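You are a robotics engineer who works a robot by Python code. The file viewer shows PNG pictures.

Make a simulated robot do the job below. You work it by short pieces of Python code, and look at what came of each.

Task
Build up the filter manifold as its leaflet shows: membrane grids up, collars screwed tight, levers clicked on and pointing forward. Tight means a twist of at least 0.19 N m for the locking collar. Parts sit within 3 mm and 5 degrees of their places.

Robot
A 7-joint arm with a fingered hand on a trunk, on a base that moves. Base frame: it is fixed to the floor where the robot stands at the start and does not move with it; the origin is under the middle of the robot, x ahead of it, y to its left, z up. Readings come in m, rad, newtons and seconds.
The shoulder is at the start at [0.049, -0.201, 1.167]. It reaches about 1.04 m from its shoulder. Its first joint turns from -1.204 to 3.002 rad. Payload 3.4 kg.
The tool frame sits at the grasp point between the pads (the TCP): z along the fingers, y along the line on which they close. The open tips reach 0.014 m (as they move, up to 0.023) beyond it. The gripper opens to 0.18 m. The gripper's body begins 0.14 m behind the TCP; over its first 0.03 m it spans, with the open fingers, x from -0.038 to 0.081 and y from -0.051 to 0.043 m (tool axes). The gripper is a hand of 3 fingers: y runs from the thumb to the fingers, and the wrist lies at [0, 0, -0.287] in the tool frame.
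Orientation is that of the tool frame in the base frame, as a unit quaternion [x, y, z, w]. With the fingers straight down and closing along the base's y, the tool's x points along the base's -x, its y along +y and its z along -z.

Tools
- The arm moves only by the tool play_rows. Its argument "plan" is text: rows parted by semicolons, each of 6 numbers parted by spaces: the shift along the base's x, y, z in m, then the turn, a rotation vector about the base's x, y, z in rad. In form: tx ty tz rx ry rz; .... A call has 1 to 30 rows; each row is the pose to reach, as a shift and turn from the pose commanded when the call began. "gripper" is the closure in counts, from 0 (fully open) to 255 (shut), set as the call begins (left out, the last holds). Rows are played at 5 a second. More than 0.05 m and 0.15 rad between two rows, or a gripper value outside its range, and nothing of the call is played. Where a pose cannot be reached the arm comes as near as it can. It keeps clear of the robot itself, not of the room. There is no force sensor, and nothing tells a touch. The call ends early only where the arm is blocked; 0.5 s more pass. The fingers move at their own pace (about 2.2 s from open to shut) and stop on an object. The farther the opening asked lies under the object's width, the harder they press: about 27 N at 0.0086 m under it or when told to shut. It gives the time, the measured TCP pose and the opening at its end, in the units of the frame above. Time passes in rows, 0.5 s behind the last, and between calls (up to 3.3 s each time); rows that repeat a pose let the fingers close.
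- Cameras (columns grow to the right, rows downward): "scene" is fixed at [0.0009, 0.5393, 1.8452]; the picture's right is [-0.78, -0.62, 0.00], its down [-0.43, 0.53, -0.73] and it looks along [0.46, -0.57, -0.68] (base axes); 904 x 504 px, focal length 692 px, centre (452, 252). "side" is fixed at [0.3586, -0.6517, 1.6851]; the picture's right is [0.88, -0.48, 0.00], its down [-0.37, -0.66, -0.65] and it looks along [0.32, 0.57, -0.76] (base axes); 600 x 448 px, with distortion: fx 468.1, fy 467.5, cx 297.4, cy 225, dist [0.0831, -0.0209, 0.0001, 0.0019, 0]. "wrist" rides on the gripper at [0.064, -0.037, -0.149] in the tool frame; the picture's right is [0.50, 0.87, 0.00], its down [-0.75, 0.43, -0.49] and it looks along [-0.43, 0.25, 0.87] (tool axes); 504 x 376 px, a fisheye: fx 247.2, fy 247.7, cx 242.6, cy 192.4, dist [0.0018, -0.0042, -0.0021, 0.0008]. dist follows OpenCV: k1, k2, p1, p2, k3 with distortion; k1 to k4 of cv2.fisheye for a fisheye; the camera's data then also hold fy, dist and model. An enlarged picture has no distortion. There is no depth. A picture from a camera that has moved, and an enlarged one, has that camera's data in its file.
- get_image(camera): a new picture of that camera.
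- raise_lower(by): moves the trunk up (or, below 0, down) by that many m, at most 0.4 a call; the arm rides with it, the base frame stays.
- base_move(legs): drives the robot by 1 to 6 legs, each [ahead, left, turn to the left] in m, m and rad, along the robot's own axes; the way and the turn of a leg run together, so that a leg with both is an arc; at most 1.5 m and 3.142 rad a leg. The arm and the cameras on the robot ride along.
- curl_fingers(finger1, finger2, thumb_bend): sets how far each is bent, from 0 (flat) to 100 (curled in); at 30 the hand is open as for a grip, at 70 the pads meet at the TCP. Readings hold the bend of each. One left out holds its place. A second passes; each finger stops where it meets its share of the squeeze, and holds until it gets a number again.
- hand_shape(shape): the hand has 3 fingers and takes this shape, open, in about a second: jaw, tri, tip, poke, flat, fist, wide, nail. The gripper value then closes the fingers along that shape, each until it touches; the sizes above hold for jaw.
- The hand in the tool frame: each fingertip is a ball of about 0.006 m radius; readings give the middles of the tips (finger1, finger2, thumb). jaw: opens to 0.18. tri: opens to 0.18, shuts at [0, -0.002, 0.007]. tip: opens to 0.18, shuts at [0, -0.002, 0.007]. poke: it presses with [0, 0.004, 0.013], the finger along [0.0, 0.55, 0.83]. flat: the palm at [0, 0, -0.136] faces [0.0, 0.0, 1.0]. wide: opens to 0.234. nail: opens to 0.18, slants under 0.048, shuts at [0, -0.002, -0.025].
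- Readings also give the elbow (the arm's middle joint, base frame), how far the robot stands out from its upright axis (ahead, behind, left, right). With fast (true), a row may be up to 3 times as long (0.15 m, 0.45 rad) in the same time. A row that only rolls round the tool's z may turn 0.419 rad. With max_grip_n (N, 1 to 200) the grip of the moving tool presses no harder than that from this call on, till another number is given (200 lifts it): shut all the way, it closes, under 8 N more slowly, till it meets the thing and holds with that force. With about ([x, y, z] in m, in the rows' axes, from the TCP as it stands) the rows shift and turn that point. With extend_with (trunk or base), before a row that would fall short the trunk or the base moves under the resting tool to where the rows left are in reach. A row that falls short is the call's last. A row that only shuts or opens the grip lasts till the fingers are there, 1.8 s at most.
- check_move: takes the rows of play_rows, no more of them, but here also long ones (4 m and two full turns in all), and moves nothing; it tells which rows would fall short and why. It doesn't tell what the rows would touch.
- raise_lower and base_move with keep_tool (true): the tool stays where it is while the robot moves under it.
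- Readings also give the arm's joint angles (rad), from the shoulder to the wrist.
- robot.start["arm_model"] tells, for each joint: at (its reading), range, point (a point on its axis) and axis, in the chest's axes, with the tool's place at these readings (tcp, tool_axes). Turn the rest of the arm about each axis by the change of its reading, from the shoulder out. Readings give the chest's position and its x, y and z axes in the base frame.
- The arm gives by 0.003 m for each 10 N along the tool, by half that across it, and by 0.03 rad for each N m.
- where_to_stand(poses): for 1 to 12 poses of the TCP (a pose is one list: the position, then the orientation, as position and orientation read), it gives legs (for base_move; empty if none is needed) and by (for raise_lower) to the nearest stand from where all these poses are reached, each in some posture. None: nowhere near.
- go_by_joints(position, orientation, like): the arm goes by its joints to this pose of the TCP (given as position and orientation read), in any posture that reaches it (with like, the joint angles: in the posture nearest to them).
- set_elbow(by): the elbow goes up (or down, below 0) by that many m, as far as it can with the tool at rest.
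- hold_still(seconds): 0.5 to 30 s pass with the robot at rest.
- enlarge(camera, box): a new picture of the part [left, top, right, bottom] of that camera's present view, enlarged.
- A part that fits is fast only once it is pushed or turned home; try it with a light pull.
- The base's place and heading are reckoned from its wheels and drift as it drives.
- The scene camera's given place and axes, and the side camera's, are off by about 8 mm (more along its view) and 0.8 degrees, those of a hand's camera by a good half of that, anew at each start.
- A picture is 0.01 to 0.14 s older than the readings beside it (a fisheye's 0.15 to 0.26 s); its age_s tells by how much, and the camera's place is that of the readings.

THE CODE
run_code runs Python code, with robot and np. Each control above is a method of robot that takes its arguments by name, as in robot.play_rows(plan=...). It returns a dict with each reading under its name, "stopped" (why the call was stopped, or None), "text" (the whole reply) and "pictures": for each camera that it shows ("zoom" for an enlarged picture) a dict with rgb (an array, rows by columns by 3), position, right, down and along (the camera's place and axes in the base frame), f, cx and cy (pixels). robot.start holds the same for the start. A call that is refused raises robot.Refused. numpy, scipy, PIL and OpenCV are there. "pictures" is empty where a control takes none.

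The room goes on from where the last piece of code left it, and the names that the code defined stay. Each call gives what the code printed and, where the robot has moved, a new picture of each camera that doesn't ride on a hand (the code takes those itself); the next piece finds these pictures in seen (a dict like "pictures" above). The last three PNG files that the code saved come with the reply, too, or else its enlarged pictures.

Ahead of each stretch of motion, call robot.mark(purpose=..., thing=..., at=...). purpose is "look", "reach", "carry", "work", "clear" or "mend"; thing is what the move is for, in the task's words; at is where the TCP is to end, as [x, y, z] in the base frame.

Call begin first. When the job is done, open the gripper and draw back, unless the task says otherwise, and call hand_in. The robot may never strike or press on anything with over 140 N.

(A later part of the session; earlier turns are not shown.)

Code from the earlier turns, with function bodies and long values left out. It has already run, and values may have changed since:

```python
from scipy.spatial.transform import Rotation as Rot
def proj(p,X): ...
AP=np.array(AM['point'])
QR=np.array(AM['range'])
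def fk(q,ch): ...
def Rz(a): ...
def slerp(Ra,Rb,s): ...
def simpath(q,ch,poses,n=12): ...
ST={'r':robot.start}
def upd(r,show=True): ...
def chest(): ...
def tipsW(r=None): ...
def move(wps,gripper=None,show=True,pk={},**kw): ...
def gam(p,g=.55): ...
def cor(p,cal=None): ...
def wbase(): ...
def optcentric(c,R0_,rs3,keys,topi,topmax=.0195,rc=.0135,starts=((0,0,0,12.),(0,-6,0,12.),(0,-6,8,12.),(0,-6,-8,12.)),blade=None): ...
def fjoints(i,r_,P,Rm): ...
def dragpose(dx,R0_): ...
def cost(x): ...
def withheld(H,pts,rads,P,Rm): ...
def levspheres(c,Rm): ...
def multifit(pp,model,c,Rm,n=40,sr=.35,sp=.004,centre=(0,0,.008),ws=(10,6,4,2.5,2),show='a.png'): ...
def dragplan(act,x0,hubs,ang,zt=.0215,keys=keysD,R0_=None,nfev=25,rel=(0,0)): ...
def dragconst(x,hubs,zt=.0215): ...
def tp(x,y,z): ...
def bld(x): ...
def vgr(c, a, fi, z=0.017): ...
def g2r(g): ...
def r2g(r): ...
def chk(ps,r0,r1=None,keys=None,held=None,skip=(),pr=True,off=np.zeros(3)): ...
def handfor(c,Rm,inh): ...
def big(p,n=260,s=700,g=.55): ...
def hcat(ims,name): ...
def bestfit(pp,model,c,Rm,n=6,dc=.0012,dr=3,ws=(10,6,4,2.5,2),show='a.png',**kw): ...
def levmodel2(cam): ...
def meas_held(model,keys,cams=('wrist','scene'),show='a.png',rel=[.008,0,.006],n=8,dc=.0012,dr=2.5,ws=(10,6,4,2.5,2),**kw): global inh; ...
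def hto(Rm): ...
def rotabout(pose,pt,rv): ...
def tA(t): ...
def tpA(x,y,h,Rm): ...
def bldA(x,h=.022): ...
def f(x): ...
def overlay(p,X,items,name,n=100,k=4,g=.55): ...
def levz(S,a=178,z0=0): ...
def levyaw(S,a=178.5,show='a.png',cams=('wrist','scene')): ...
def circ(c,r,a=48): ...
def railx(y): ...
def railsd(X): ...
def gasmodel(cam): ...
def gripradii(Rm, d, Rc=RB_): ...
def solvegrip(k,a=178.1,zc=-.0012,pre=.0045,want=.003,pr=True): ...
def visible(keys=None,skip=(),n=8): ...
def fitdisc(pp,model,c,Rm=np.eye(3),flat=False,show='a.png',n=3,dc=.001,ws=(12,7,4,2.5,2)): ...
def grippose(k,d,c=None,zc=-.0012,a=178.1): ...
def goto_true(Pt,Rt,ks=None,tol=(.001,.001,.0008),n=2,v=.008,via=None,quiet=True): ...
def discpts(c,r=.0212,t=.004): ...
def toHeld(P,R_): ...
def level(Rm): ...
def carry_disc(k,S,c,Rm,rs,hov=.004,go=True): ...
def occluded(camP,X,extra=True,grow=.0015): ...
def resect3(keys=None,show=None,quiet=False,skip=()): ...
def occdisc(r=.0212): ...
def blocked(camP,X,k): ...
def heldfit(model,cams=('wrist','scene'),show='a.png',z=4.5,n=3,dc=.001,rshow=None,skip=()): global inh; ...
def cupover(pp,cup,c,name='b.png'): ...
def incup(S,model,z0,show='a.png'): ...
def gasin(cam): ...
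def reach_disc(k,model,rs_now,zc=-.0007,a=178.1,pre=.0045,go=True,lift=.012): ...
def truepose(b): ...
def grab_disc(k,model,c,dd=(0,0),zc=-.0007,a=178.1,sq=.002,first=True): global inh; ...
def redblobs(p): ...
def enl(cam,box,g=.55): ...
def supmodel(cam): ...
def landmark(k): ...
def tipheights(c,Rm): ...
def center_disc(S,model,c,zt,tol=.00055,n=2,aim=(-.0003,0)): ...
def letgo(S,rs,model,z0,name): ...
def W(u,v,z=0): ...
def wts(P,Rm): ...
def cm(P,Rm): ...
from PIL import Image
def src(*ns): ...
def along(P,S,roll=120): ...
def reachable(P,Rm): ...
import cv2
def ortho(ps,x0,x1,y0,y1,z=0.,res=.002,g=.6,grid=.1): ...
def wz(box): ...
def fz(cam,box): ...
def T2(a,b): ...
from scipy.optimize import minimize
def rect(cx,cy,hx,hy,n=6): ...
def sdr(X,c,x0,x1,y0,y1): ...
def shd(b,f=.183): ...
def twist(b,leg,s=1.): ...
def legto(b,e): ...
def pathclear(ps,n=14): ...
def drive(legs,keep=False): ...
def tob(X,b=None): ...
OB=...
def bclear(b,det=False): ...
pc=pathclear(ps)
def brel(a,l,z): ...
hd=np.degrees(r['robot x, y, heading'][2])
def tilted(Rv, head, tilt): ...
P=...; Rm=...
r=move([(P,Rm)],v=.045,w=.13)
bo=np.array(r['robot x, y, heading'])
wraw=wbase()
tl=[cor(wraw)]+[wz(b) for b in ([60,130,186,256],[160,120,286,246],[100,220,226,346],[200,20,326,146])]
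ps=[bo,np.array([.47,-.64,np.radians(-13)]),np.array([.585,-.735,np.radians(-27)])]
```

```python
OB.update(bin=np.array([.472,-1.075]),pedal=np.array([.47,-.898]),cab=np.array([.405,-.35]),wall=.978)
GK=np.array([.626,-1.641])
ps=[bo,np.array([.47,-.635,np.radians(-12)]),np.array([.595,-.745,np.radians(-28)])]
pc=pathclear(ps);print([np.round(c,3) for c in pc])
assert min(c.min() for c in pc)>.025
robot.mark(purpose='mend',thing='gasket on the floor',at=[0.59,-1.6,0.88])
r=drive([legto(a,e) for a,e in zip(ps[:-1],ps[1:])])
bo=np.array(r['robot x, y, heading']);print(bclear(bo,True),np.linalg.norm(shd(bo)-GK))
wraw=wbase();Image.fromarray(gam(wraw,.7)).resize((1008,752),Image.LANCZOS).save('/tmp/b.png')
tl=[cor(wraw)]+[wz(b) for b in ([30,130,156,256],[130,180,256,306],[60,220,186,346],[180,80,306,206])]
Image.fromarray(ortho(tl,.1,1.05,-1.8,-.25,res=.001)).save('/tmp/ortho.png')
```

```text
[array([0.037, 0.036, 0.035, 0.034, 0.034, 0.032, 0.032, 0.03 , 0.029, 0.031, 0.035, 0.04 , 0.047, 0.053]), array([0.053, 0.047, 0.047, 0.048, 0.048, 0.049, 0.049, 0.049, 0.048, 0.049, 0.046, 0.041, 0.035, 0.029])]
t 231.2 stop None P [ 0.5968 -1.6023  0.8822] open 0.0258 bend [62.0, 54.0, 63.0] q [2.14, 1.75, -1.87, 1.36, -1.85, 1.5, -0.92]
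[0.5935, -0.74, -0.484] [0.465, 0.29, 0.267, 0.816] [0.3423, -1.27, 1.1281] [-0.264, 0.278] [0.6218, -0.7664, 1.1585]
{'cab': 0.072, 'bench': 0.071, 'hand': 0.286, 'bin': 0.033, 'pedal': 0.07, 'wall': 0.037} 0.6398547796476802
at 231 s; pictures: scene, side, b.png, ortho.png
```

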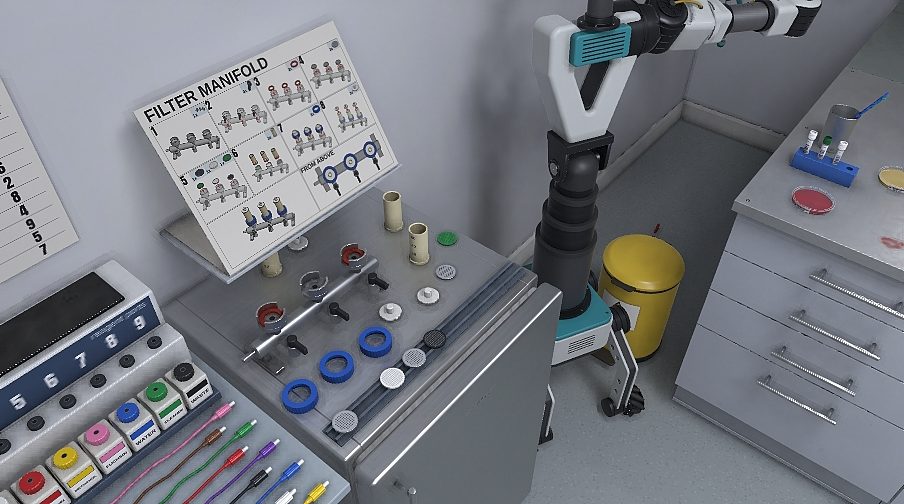

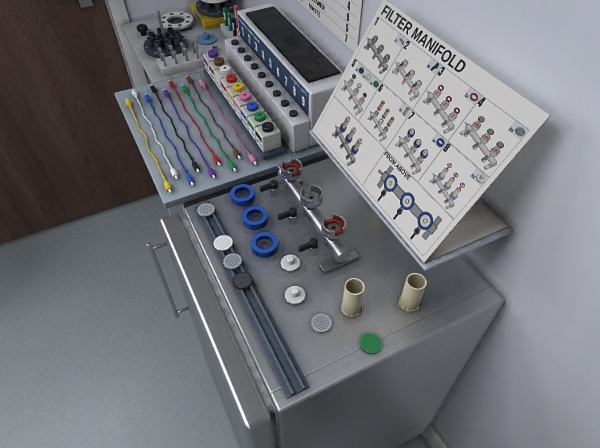

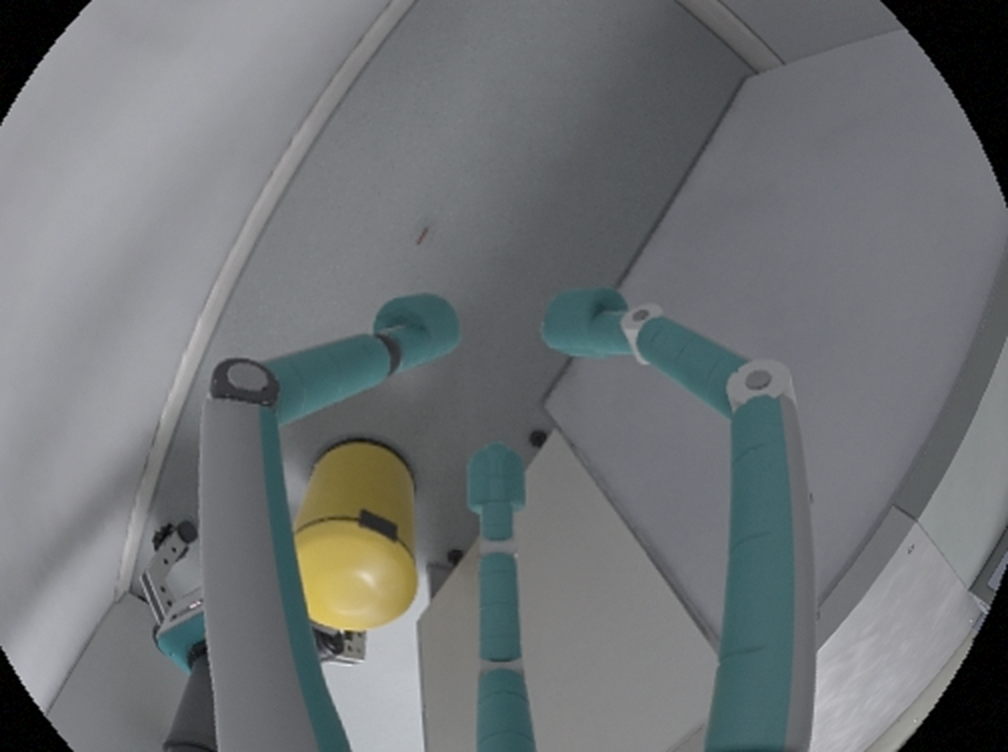

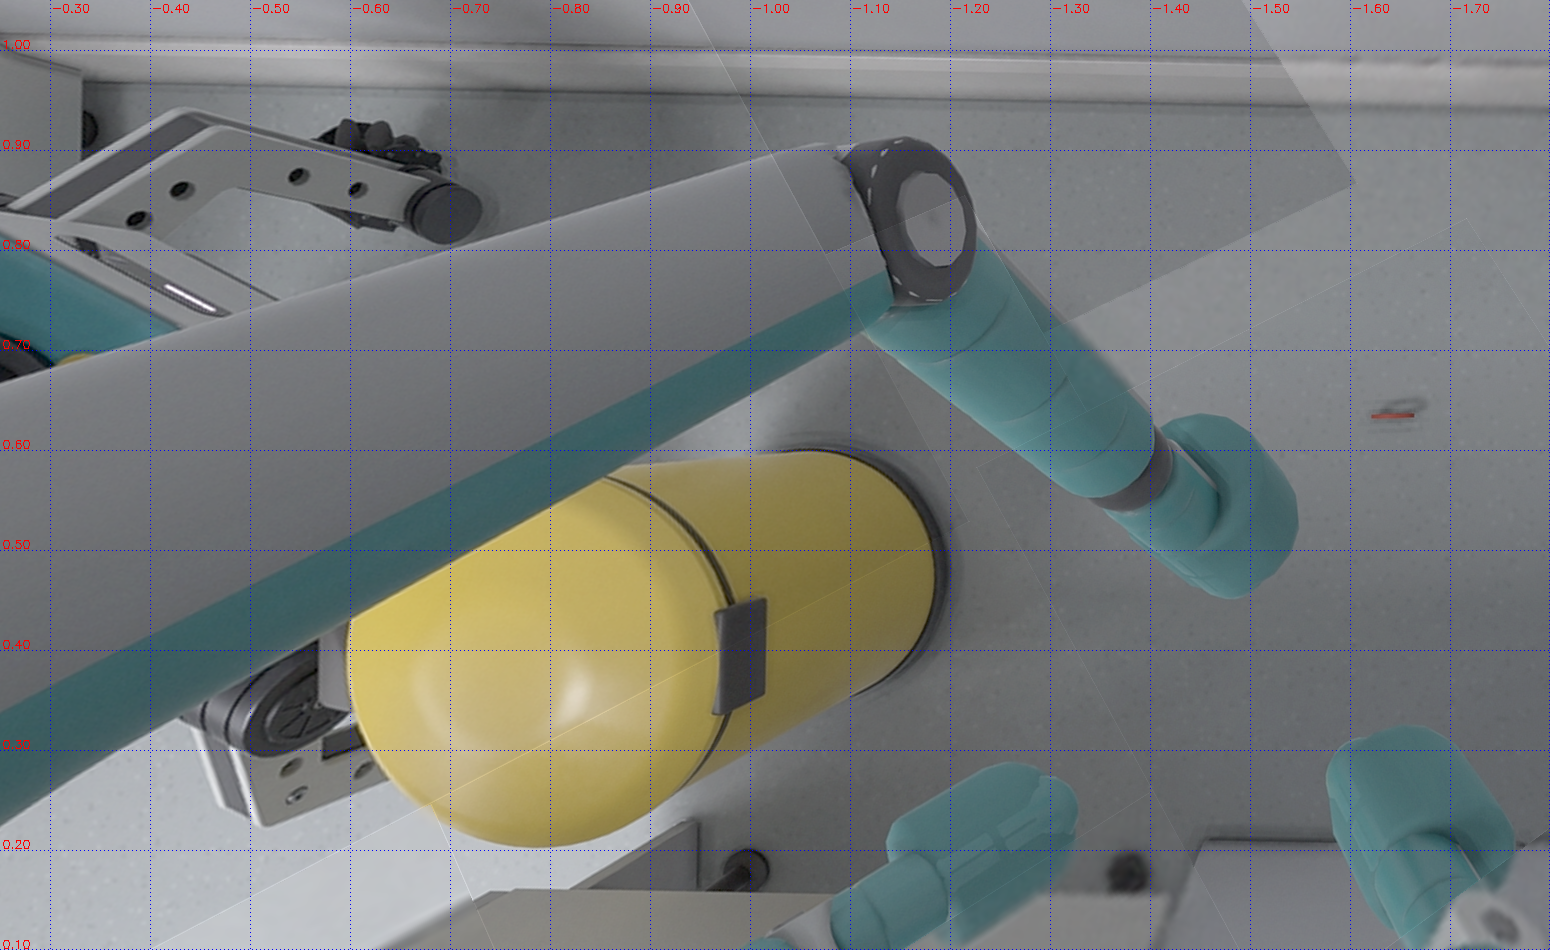

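```python
OB.update(bin=np.array([.476,-1.072]),pedal=np.array([.474,-.895]));GK=np.array([.634,-1.642])
hd=np.degrees(bo[2])
P=brel(.25,-.82,.58);Rm=tilted(vgr([0,0],120,1)[1],80,4)
print(P);q=simpath(np.array(r['joint angles']),chest(),[('a',(ST['cP']+P)/2,slerp(ST['cR'],Rm,.5)),('b',P,Rm)]);print(cm(P,Rm)[:200])
Pg=np.r_[GK,.04];print(wts(Pg,along(Pg,np.r_[shd(bo),.9],120)))
Pg=np.r_[GK+[0,.05],.05];print(wts(Pg,along(Pg,np.r_[shd(bo),.9],120)))
Pg=np.r_[GK+[0,.1],.05];print(wts(Pg,along(Pg,np.r_[shd(bo),.9],120)))
```

```text
[ 0.4332 -1.5821  0.58  ]
   a [ 2.09  1.8  -2.22  1.18 -1.65  1.16 -1.07] 0.0 [ 0.33 -1.26  1.11]
   b [ 1.37  1.48 -2.57  0.87 -0.43  0.65 -1.65] 0.001 [ 0.41 -1.3   1.12]
every row is in reach
(None, None)
([[0.375, -0.825, 0.0], [0.0, 0.0, 1.571]], -0.2)
([[0.375, -0.825, 0.0], [0.0, 0.0, 1.571]], -0.2)
at 231 s; pictures: scene, side
```

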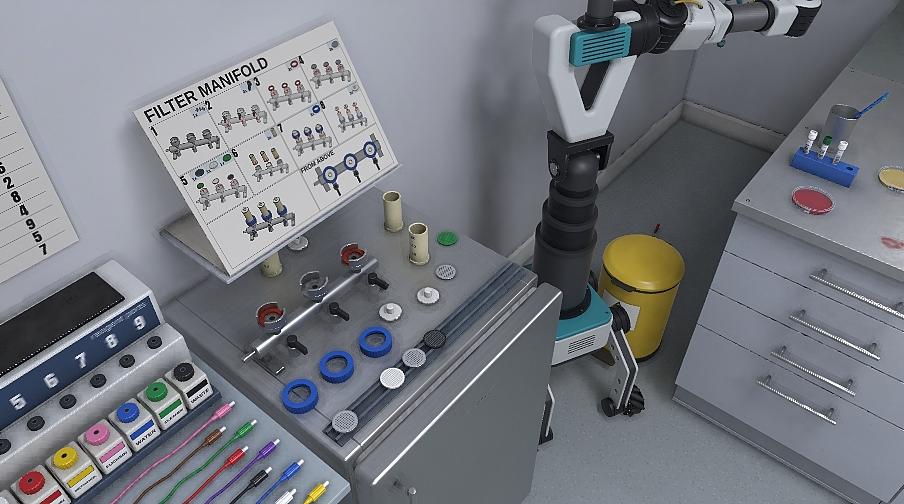

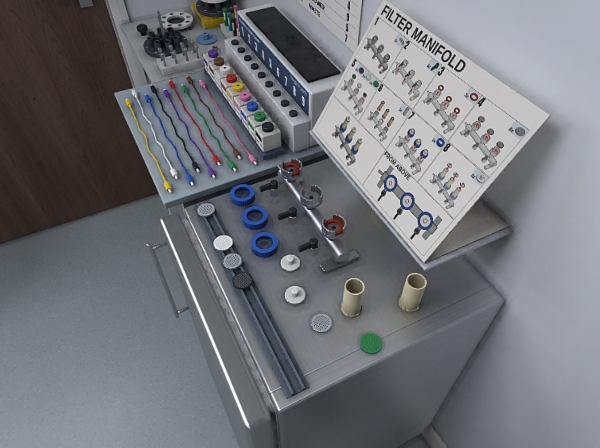

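```python
robot.mark(purpose='mend',thing='gasket on the floor',at=[float(P[0]),float(P[1]),.45])
r=move([(P,Rm)],v=.045,w=.13);print(r['elbow'],r['stands out'])
def trunk(by,**kw):
    r=robot.raise_lower(by=by,**kw);ST.pop('cP',None);upd(r);ST['cP'],ST['cR']=ST['P'].copy(),ST['R'].copy()
    c,Rc=chest();b=r['robot x, y, heading'];Rb=Rz(np.degrees(b[2]))
    print('out',r['stands out'],'elbow',r['elbow'],r['trunk travel left (down, up)'],'chest',tob(c,b),'pitch',np.degrees(np.arcsin(-Rc[2,0])).round(2),'shoulder',np.round(c+Rc@AP[1],3))
    return r
r=trunk(-.12)
```

```text
t 234.2 stop None P [ 0.4332 -1.5826  0.5794] open 0.0258 bend [62.0, 54.0, 63.0] q [1.37, 1.52, -2.49, 0.9, -0.55, 0.65, -1.59] | err mm [-0.  -0.5 -0.6] deg [-0.19 -0.13  0.01]
[0.3949, -1.2981, 1.1198] [0.329, 0.29, 0.267, 0.89]
t 236.3 stop None P [ 0.4326 -1.582   0.4597] open 0.0258 bend [62.0, 54.0, 63.0] q [0.55, 1.62, -1.58, 1.01, -0.43, 0.57, -1.71]
out [0.356, 0.29, 0.267, 0.887] elbow [0.4194, -1.3117, 1.0188] [-0.144, 0.398] chest [ 0.093 -0.01   1.036] pitch 16.65 shoulder [ 0.596 -0.972  1.031]
at 236 s; pictures: scene, side
```

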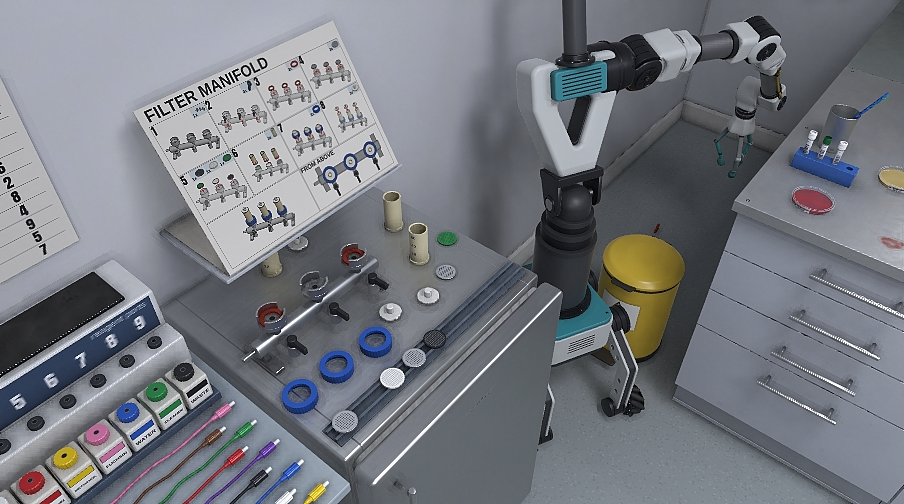

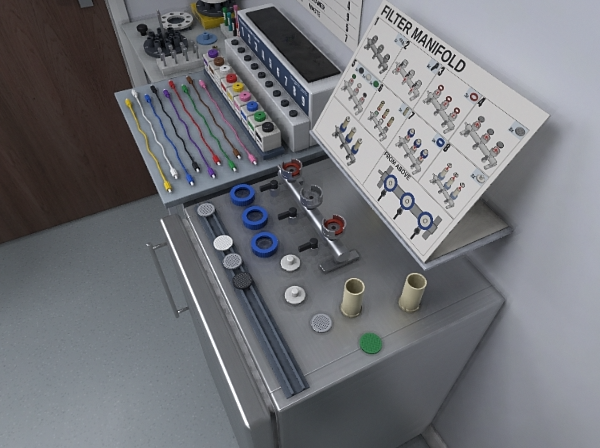

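```python
def trk(d):
    p=np.radians(np.interp(-d,[0,.131,.257,.275],[5.59,16.65,29.4,31.3]));return p,.32*np.sin(p)+.018*np.cos(p),1.167+d-.004*(-d/.13)
def headclear(b,d,a,w):
    p,_,_=trk(d);Ht=(.356-a*np.cos(np.radians(16.65)))/np.sin(np.radians(16.65));A=Ht*np.sin(p)+a*np.cos(p)
    c,s=np.cos(b[2]),np.sin(b[2]);x=b[0]+A*c-w*s;y=b[1]+A*s+w*c
    return .99+.0257*y-x
feas=[]
for h in range(-100,1,3):
    for x in np.arange(.3,.68,.01):
        for y in np.arange(-.85,-.55,.005):
            b=np.array([x,y,np.radians(h)])
            if bclear(b)>=.008: feas.append(b);break
feas=np.array(feas);print(len(feas))
for a,w in ((.04,.02),(.09,.06),(.09,.1),(.0,-1)):
    out=[]
    for b in feas:
        for d in np.arange(-.275,-.1,.005):
            if headclear(b,d,a,w)>=.01:
                p,f,z=trk(d);out.append((np.linalg.norm(np.r_[shd(b,f)-GK,z-.021]),b[0],b[1],np.degrees(b[2]),d));break
    out.sort();print(a,w);print(np.round(out[:4],3))
    for h in (-10,-22,-31,-43,-52,-61,-70,-82,-91): 
        o=[x for x in out if abs(x[3]-h)<1]
        if o: print('   ',np.round(o[0],3))
```

```text
651
0.04 0.02
[[  1.144   0.42   -0.775 -79.     -0.275]
 [  1.144   0.41   -0.765 -76.     -0.275]
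 [  1.145   0.4    -0.755 -73.     -0.275]
 [  1.15    0.41   -0.77  -79.     -0.275]]
    [  1.174   0.36   -0.635 -10.     -0.27 ]
    [  1.172   0.52   -0.72  -22.     -0.19 ]
    [  1.178   0.59   -0.755 -31.     -0.16 ]
    [  1.159   0.31   -0.67  -43.     -0.275]
    [  1.156   0.34   -0.685 -52.     -0.275]
    [  1.151   0.37   -0.71  -61.     -0.275]
    [  1.152   0.4    -0.73  -70.     -0.275]
    [  1.152   0.44   -0.765 -82.     -0.275]
    [  1.163   0.48   -0.77  -91.     -0.275]
0.09 0.06
[[  1.144   0.42   -0.775 -79.     -0.275]
 [  1.144   0.41   -0.765 -76.     -0.275]
 [  1.145   0.4    -0.755 -73.     -0.275]
 [  1.15    0.41   -0.77  -79.     -0.275]]
    [  1.163   0.43   -0.675 -10.     -0.245]
    [  1.164   0.48   -0.69  -22.     -0.22 ]
    [  1.181   0.53   -0.685 -31.     -0.2  ]
    [  1.159   0.31   -0.67  -43.     -0.275]
    [  1.156   0.34   -0.685 -52.     -0.275]
    [  1.151   0.37   -0.71  -61.     -0.275]
    [  1.152   0.4    -0.73  -70.     -0.275]
    [  1.152   0.44   -0.765 -82.     -0.275]
    [  1.163   0.48   -0.77  -91.     -0.275]
0.09 0.1
[[  1.144   0.42   -0.775 -79.     -0.275]
 [  1.144   0.41   -0.765 -76.     -0.275]
 [  1.145   0.4    -0.755 -73.     -0.275]
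 [  1.15    0.41   -0.77  -79.     -0.275]]
    [  1.167   0.38   -0.635 -10.     -0.275]
    [  1.173   0.48   -0.69  -22.     -0.21 ]
    [  1.197   0.53   -0.685 -31.     -0.185]
    [  1.159   0.31   -0.67  -43.     -0.275]
    [  1.156   0.34   -0.685 -52.     -0.275]
    [  1.151   0.37   -0.71  -61.     -0.275]
    [  1.152   0.4    -0.73  -70.     -0.275]
    [  1.152   0.44   -0.765 -82.     -0.275]
    [  1.163   0.48   -0.77  -91.     -0.275]
0.0 -1
[[  1.052   0.62   -0.78  -28.     -0.275]
 [  1.055   0.62   -0.78  -25.     -0.275]
 [  1.056   0.61   -0.765 -34.     -0.275]
 [  1.057   0.61   -0.775 -25.     -0.275]]
    [  1.113   0.51   -0.745 -10.     -0.25 ]
    [  1.061   0.61   -0.775 -22.     -0.275]
    [  1.058   0.61   -0.765 -31.     -0.275]
    [  1.088   0.61   -0.71  -43.     -0.275]
    [  1.156   0.34   -0.685 -52.     -0.275]
    [  1.151   0.37   -0.71  -61.     -0.275]
    [  1.152   0.4    -0.73  -70.     -0.275]
    [  1.152   0.44   -0.765 -82.     -0.275]
    [  1.163   0.48   -0.77  -91.     -0.275]
at 236 s; pictures: none, as the robot has not moved
```

```python
# longest stretch of the arm
ch=chest();sh=ch[0]+ch[1]@AP[1]
f_=lambda q:-np.linalg.norm(fk(q,ch)[0]-sh)
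s=minimize(f_,np.array([.7,.6,0,.2,0,.1,0]),bounds=list(map(tuple,QR)));print('max reach',-s.fun,np.round(s.x,2))
# bin rim height from two cameras
Sb=fz('scene',[560,215,720,305]);wraw=wbase()
im=[gam(Sb,.7),gam(wraw,.7)]
def ringpts(c,R_,z): t=np.linspace(0,2*np.pi,90);return np.c_[c[0]+R_*np.cos(t),c[1]+R_*np.sin(t),np.full(90,z)]
for p,i,c in ((Sb,im[0],(.473,-1.089)),(cor(wraw),im[1],OB['bin'])):
    for z in (.0,.38,.40):
        for u,v in proj(p,ringpts(c,.123,z)): cv2.circle(i,(int(u),int(v)),1,(255,0,0) if z!=.4 else (0,0,255),-1)
hcat(im,'/tmp/a.png')
```

```text
max reach 1.0360951255139939 [-1.15 -0.08  1.77  0.24  1.57 -0.    1.59]
at 236 s; pictures: a.png
```

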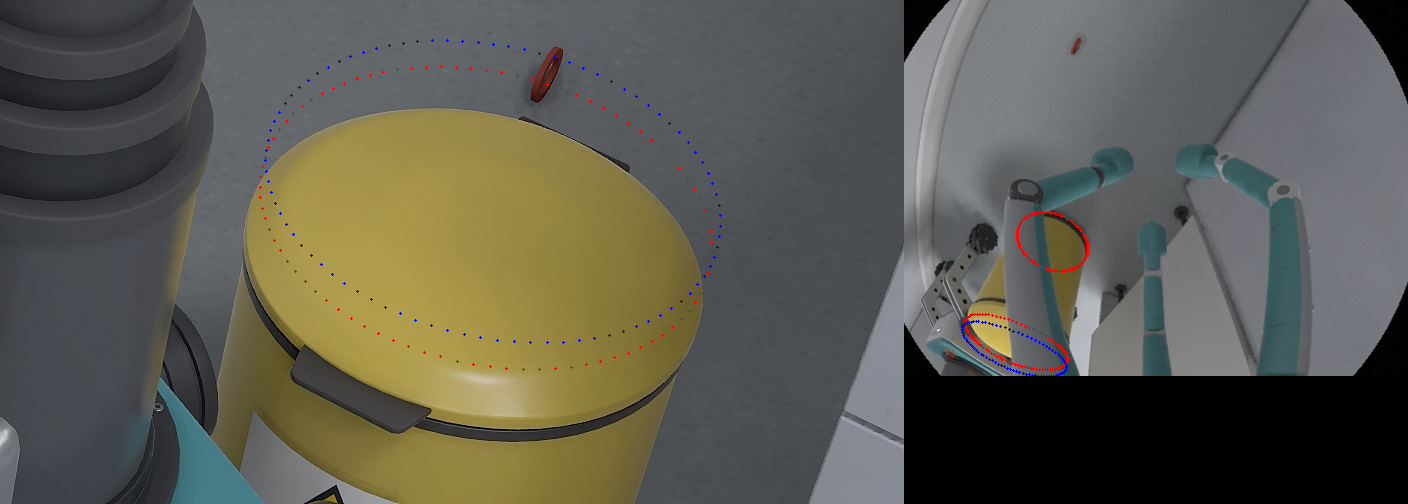

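```python
az=np.radians(-55);nrm=np.array([np.cos(az),np.sin(az),0])
tipT=np.array(ST['r']['fingertips'][1])
Rm=tilted(vgr([0,0],125,1)[1],305,35)
tipw=np.r_[OB['bin'],.305]+nrm*(.12+.006+.022)
P=tipw-Rm@tipT;print(P,Rm[:,2])
q=simpath(np.array(ST['r']['joint angles']),chest(),[('m',(P+ST['cP'])/2,slerp(ST['cR'],Rm,.5)),('b',P,Rm)]);print(cm(P,Rm)[:200])
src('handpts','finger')
```

```text
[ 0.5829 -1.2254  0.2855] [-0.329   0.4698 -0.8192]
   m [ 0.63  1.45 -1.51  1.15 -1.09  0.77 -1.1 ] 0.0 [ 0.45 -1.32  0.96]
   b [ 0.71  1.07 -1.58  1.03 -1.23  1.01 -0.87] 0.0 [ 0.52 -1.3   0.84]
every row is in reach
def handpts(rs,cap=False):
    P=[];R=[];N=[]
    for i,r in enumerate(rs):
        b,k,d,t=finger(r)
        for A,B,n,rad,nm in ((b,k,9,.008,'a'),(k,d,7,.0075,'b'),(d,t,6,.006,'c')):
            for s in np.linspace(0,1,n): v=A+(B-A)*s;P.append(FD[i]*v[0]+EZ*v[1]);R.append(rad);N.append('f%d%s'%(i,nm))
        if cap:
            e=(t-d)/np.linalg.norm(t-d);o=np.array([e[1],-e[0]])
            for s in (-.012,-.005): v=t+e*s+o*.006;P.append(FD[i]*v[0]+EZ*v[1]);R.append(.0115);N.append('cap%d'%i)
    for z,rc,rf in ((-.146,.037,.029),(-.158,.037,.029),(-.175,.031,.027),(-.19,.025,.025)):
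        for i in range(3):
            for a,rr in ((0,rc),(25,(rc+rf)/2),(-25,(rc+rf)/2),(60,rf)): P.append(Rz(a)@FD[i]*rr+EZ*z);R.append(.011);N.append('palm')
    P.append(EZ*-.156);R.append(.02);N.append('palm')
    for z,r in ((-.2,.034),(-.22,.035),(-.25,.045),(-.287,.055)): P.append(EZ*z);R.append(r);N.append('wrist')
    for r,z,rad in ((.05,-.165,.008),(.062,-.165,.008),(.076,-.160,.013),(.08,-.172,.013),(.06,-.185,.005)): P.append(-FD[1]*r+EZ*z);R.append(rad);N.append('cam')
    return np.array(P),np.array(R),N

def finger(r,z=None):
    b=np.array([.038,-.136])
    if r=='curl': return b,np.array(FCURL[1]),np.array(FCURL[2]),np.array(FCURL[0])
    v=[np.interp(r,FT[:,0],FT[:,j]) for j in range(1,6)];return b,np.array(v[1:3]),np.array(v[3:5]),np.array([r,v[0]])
at 236 s; pictures: scene, side
```

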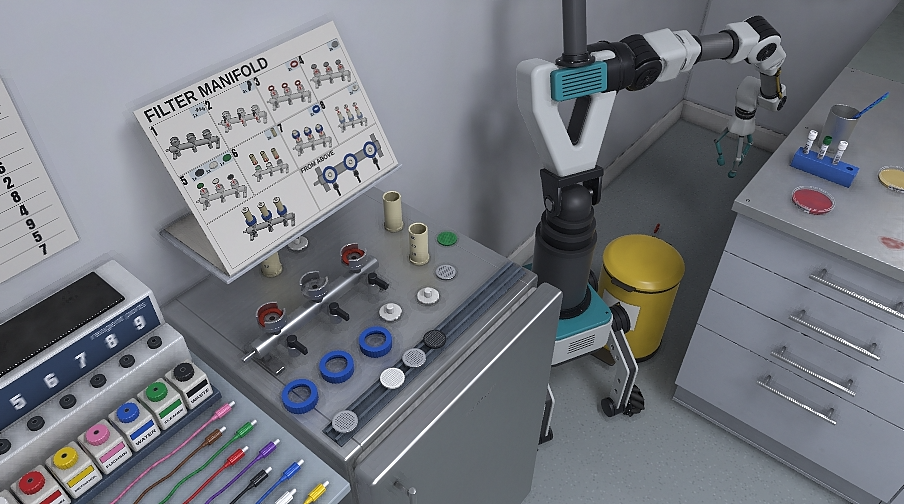

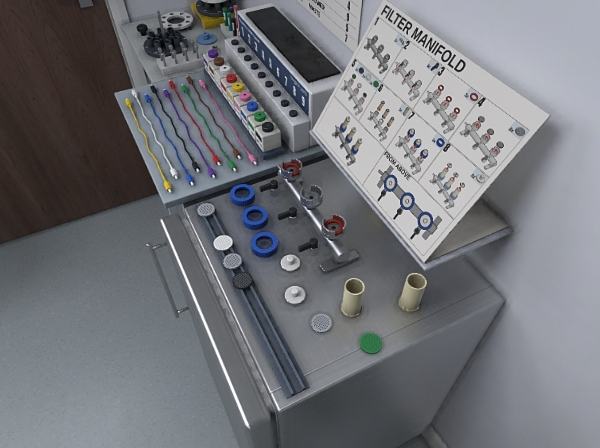

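```python
robot.mark(purpose='mend',thing='bin in the way of the gasket',at=[float(v) for v in P])
r=move([(P+nrm*.04+[0,0,.02],Rm),(P,Rm)],v=.045,w=.13);print(r['elbow'],r['stands out'],r['trunk travel left (down, up)'])
wraw=wbase();wc=cor(wraw)
i=cv2.resize(gam(wraw,.7),None,fx=2,fy=2,interpolation=cv2.INTER_CUBIC)
for z in (.0,.325):
    for u,v in proj(wc,ringpts(OB['bin'],.123,z)): cv2.circle(i,(int(2*u),int(2*v)),1,(255,0,0),-1)
Sb0=fz('scene',[560,215,720,305])
hcat([i,gam(Sb0,.7)],'/tmp/a.png')
```

```text
t 240.2 stop None P [ 0.5808 -1.2271  0.2859] open 0.0258 bend [62.0, 54.0, 63.0] q [0.66, 1.08, -1.49, 1.04, -1.28, 1.03, -0.84] | err mm [-2.1 -1.7  0.4] deg [-0.31  0.05 -0.43]
[0.5118, -1.2933, 0.8365] [0.419, 0.289, 0.267, 0.623] [-0.144, 0.398]
at 240 s; pictures: scene, side, a.png
```

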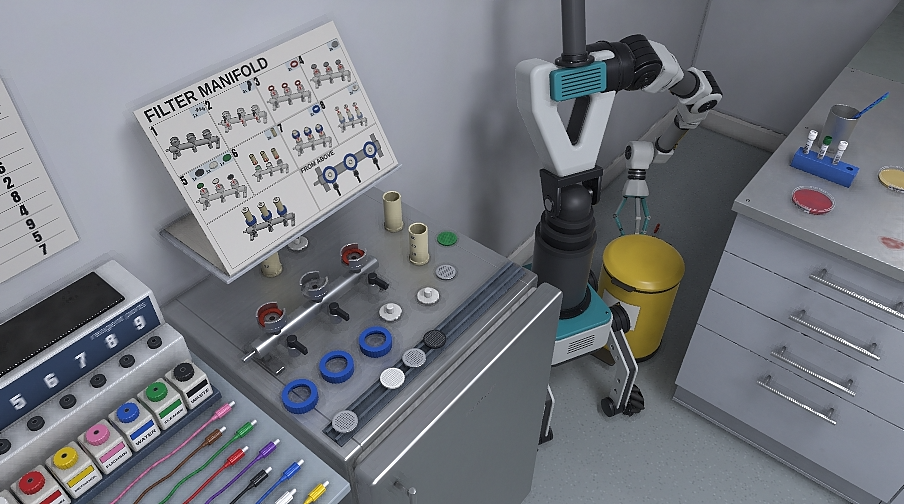

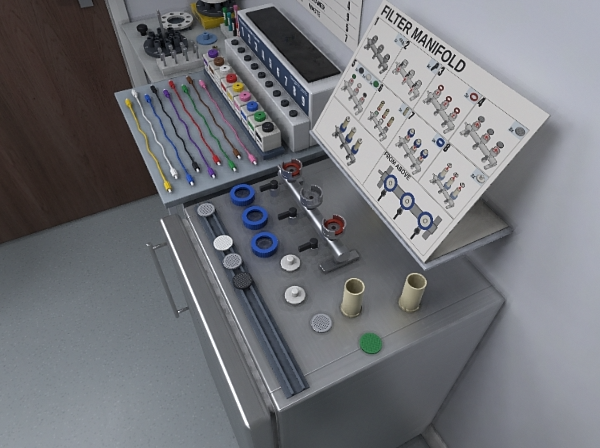

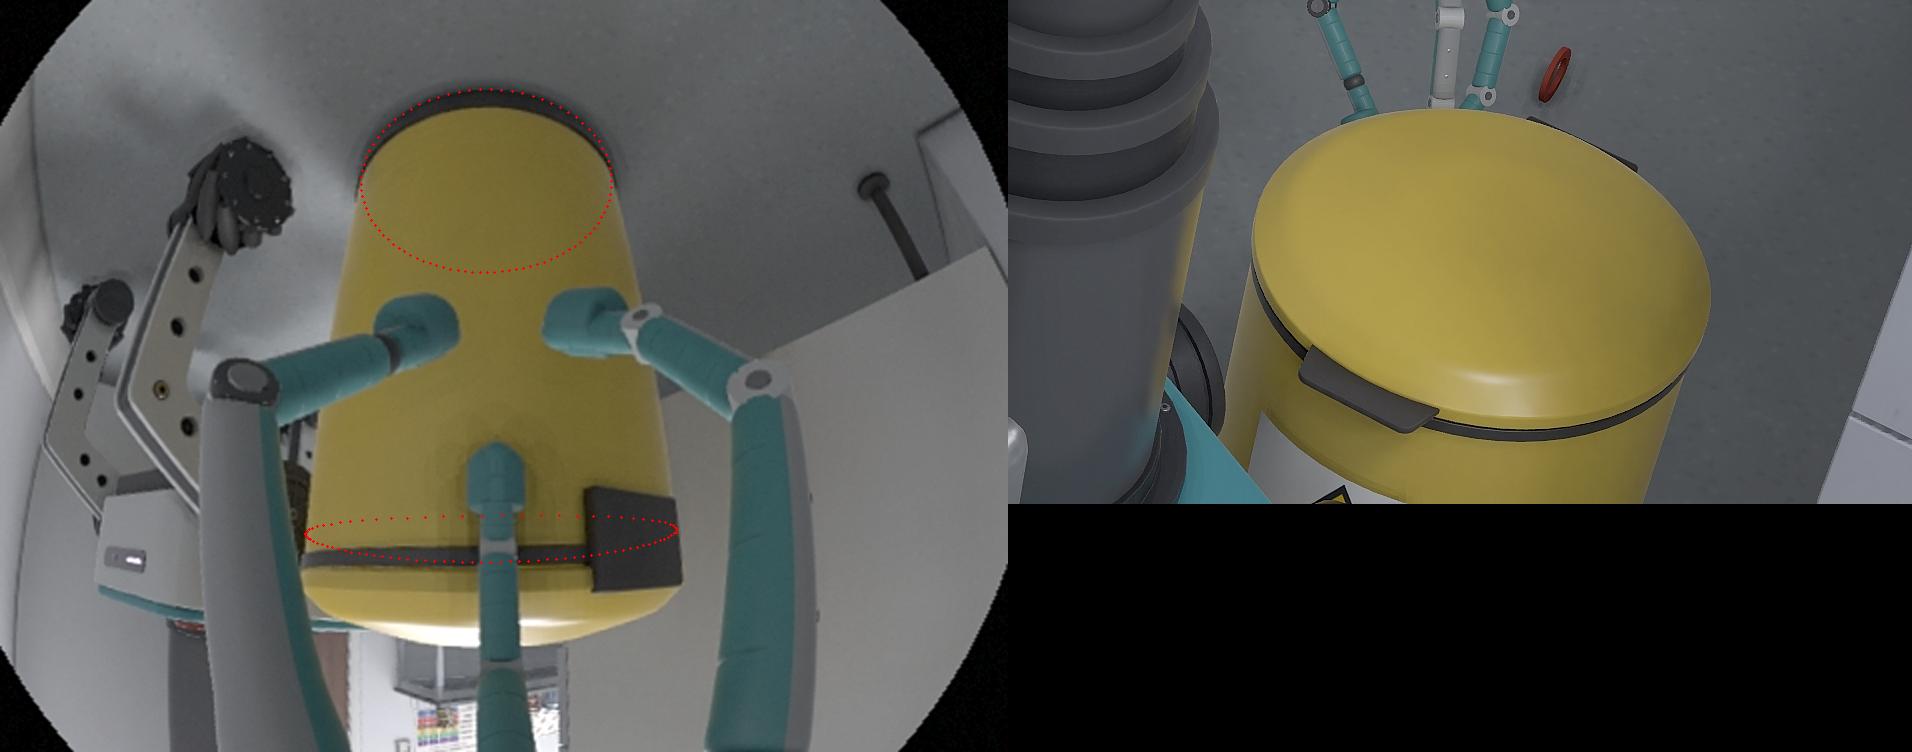

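```python
def shift(a,b):
    g=lambda p:cv2.cvtColor(p['rgb'],cv2.COLOR_RGB2GRAY).astype(np.float32)[200:480,250:720]
    return np.round(cv2.phaseCorrelate(g(a),g(b))[0],2)
P0b=ST['cP'].copy();f0=np.array(ST['r']['fingertips'][1]);e0=ST['P']-ST['cP']
for d in (.017,.021,.025,.029):
    r=move([(P0b-nrm*d,Rm)],v=.008,acc=.004,vend=.002,show=False)
    df=(np.array(r['fingertips'][1])-f0);de=((ST['P']-ST['cP'])-e0)@nrm
    tw=tipsW()[1]
    print(d,'finger',np.round(df*1000,1),'arm',round(de*1000,1),'tip R',np.linalg.norm(tw[:2]-OB['bin']).round(4),'bin px',shift(Sb0,fz('scene',[560,215,720,305])),r['stopped'])
    if np.linalg.norm(df)>.0015 or de>.0025: break
```

```text
0.017 finger [0. 0. 0.] arm -1.2 tip R 0.13 bin px [ 0.01 -0.  ] None
0.021 finger [ 2.7 -1.3  0.6] arm 0.8 tip R 0.1302 bin px [ 0.01 -0.  ] None
at 242 s; pictures: scene, side, 1578_zoom.png, 1580_zoom.png
```

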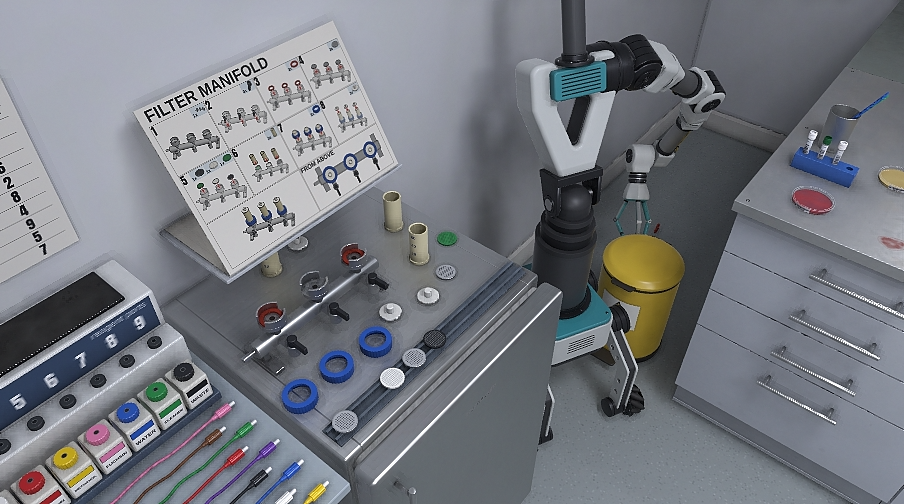

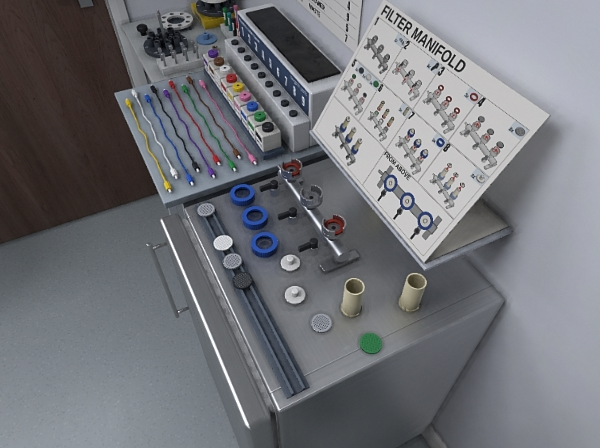

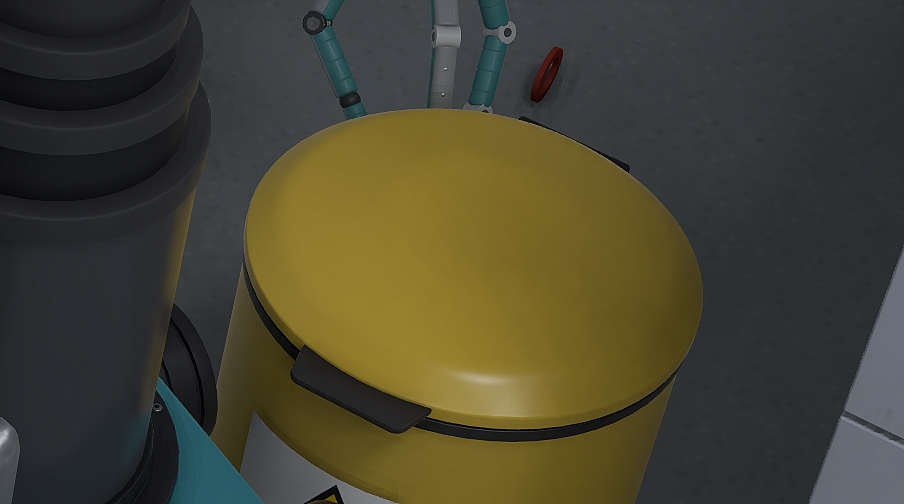

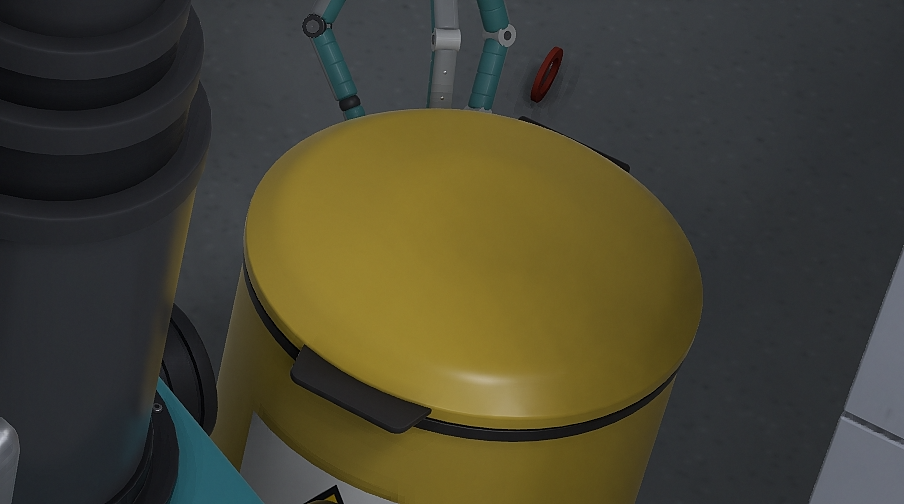

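```python
P=brel(.40,-.62,.60);Rm2=vgr([0,0],122,1)[1]
wps=[(P0b+nrm*.03+[0,0,.03],Rm),(P,Rm2)]
q=simpath(np.array(ST['r']['joint angles']),chest(),[('m',*wps[0]),('b',*wps[1])])
robot.mark(purpose='clear',thing='bin',at=[float(v) for v in P])
r=move(wps,v=.045,w=.13);print(r['elbow'],r['stands out'],r['trunk travel left (down, up)'])
OB['cab']=np.array([.41,-.358]);OB['bench']=np.array([.226,-.852]);OB['hand']=np.array([.035,-.802])
bo=np.array(r['robot x, y, heading'])
ps=[bo,np.array([.47,-.635,np.radians(-12)]),np.array([.33,-.61,np.radians(-8)])]
pc=pathclear(ps);print([np.round(c,3) for c in pc])
e=tob(r['elbow'],bo);print('elbow rel',e,[np.round(Rz(np.degrees(b[2]))@e+[b[0],b[1],0],3) for b in ps])
```

```text
m [ 0.72  1.11 -1.47  1.05 -1.28  1.11 -0.86] 0.0 [ 0.52 -1.3   0.85]
   b [ 0.97  1.75 -1.24  1.55 -1.39  1.02 -0.74] 0.0 [ 0.4  -1.3   1.07]
t 246.3 stop None P [ 0.6568 -1.4746  0.5989] open 0.0258 bend [62.0, 54.0, 63.0] q [1.0, 1.76, -1.26, 1.57, -1.41, 1.03, -0.72] | err mm [-2.4  0.4 -1.1] deg [ 0.08  0.08 -0.06]
[0.4004, -1.3001, 1.0703] [0.484, 0.289, 0.267, 0.731] [-0.144, 0.398]
[array([0.029, 0.034, 0.04 , 0.043, 0.042, 0.04 , 0.041, 0.042, 0.042, 0.042, 0.041, 0.04 , 0.043, 0.049]), array([0.049, 0.041, 0.034, 0.029, 0.026, 0.026, 0.028, 0.028, 0.03 , 0.03 , 0.032, 0.032, 0.034, 0.035])]
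elbow rel [ 0.09  -0.586  1.07 ] [array([ 0.4  , -1.301,  1.07 ]), array([ 0.436, -1.227,  1.07 ]), array([ 0.338, -1.203,  1.07 ])]
at 246 s; pictures: scene, side
```

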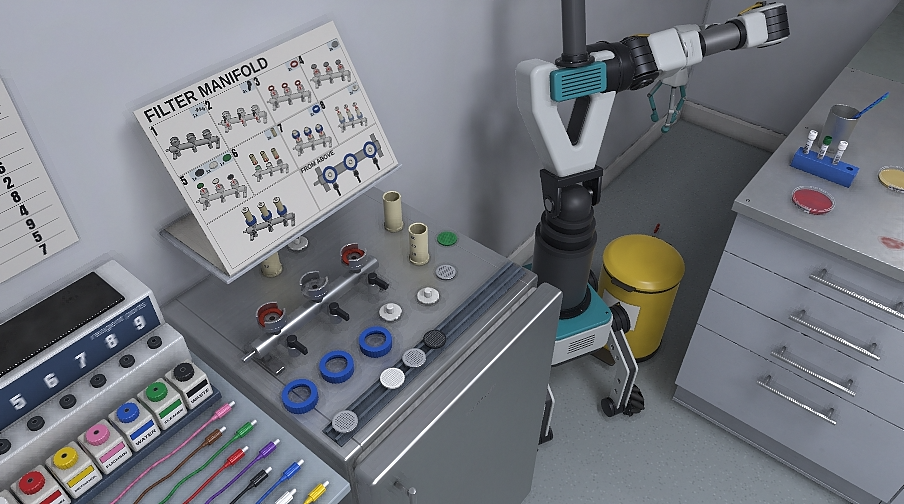

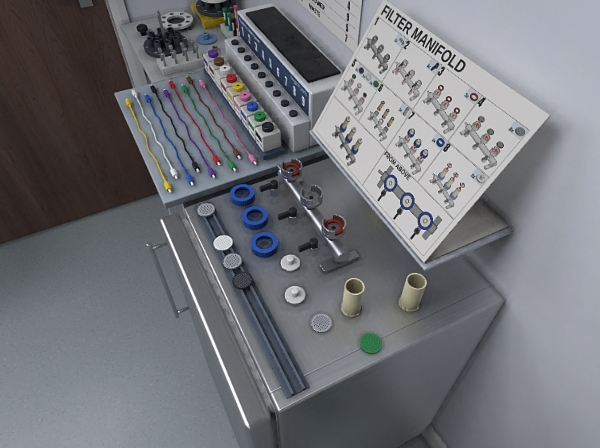

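```python
robot.mark(purpose='mend',thing='gasket on the floor',at=[0.64,-1.28,0.46])
r=drive([legto(a,e) for a,e in zip(ps[:-1],ps[1:])])
assert r['stopped'] is None and r['robot x, y, heading'][0]<.345
r=trunk(-.144)
wraw=wbase();Image.fromarray(gam(wraw,.7)).resize((1008,752),Image.LANCZOS).save('/tmp/b.png')
```

```text
t 248.9 stop None P [ 0.6357 -1.2817  0.5996] open 0.0258 bend [62.0, 54.0, 63.0] q [1.0, 1.76, -1.26, 1.57, -1.42, 1.03, -0.72]
[0.3296, -0.615, -0.137] [0.484, 0.276, 0.264, 0.731] [0.3296, -1.2033, 1.0699] [-0.142, 0.4] [0.4182, -0.6319, 1.036]
t 251.4 stop None P [ 0.6354 -1.2812  0.4569] open 0.0258 bend [62.0, 54.0, 63.0] q [0.75, 2.03, -1.14, 1.74, -1.05, 0.64, -0.93]
out [0.602, 0.276, 0.264, 0.735] elbow [0.4235, -1.1917, 1.0263] [0.0, 0.542] chest [ 0.172 -0.004  0.894] pitch 33.99 shoulder [ 0.488 -0.838  0.883]
at 251 s; pictures: scene, side, b.png
```

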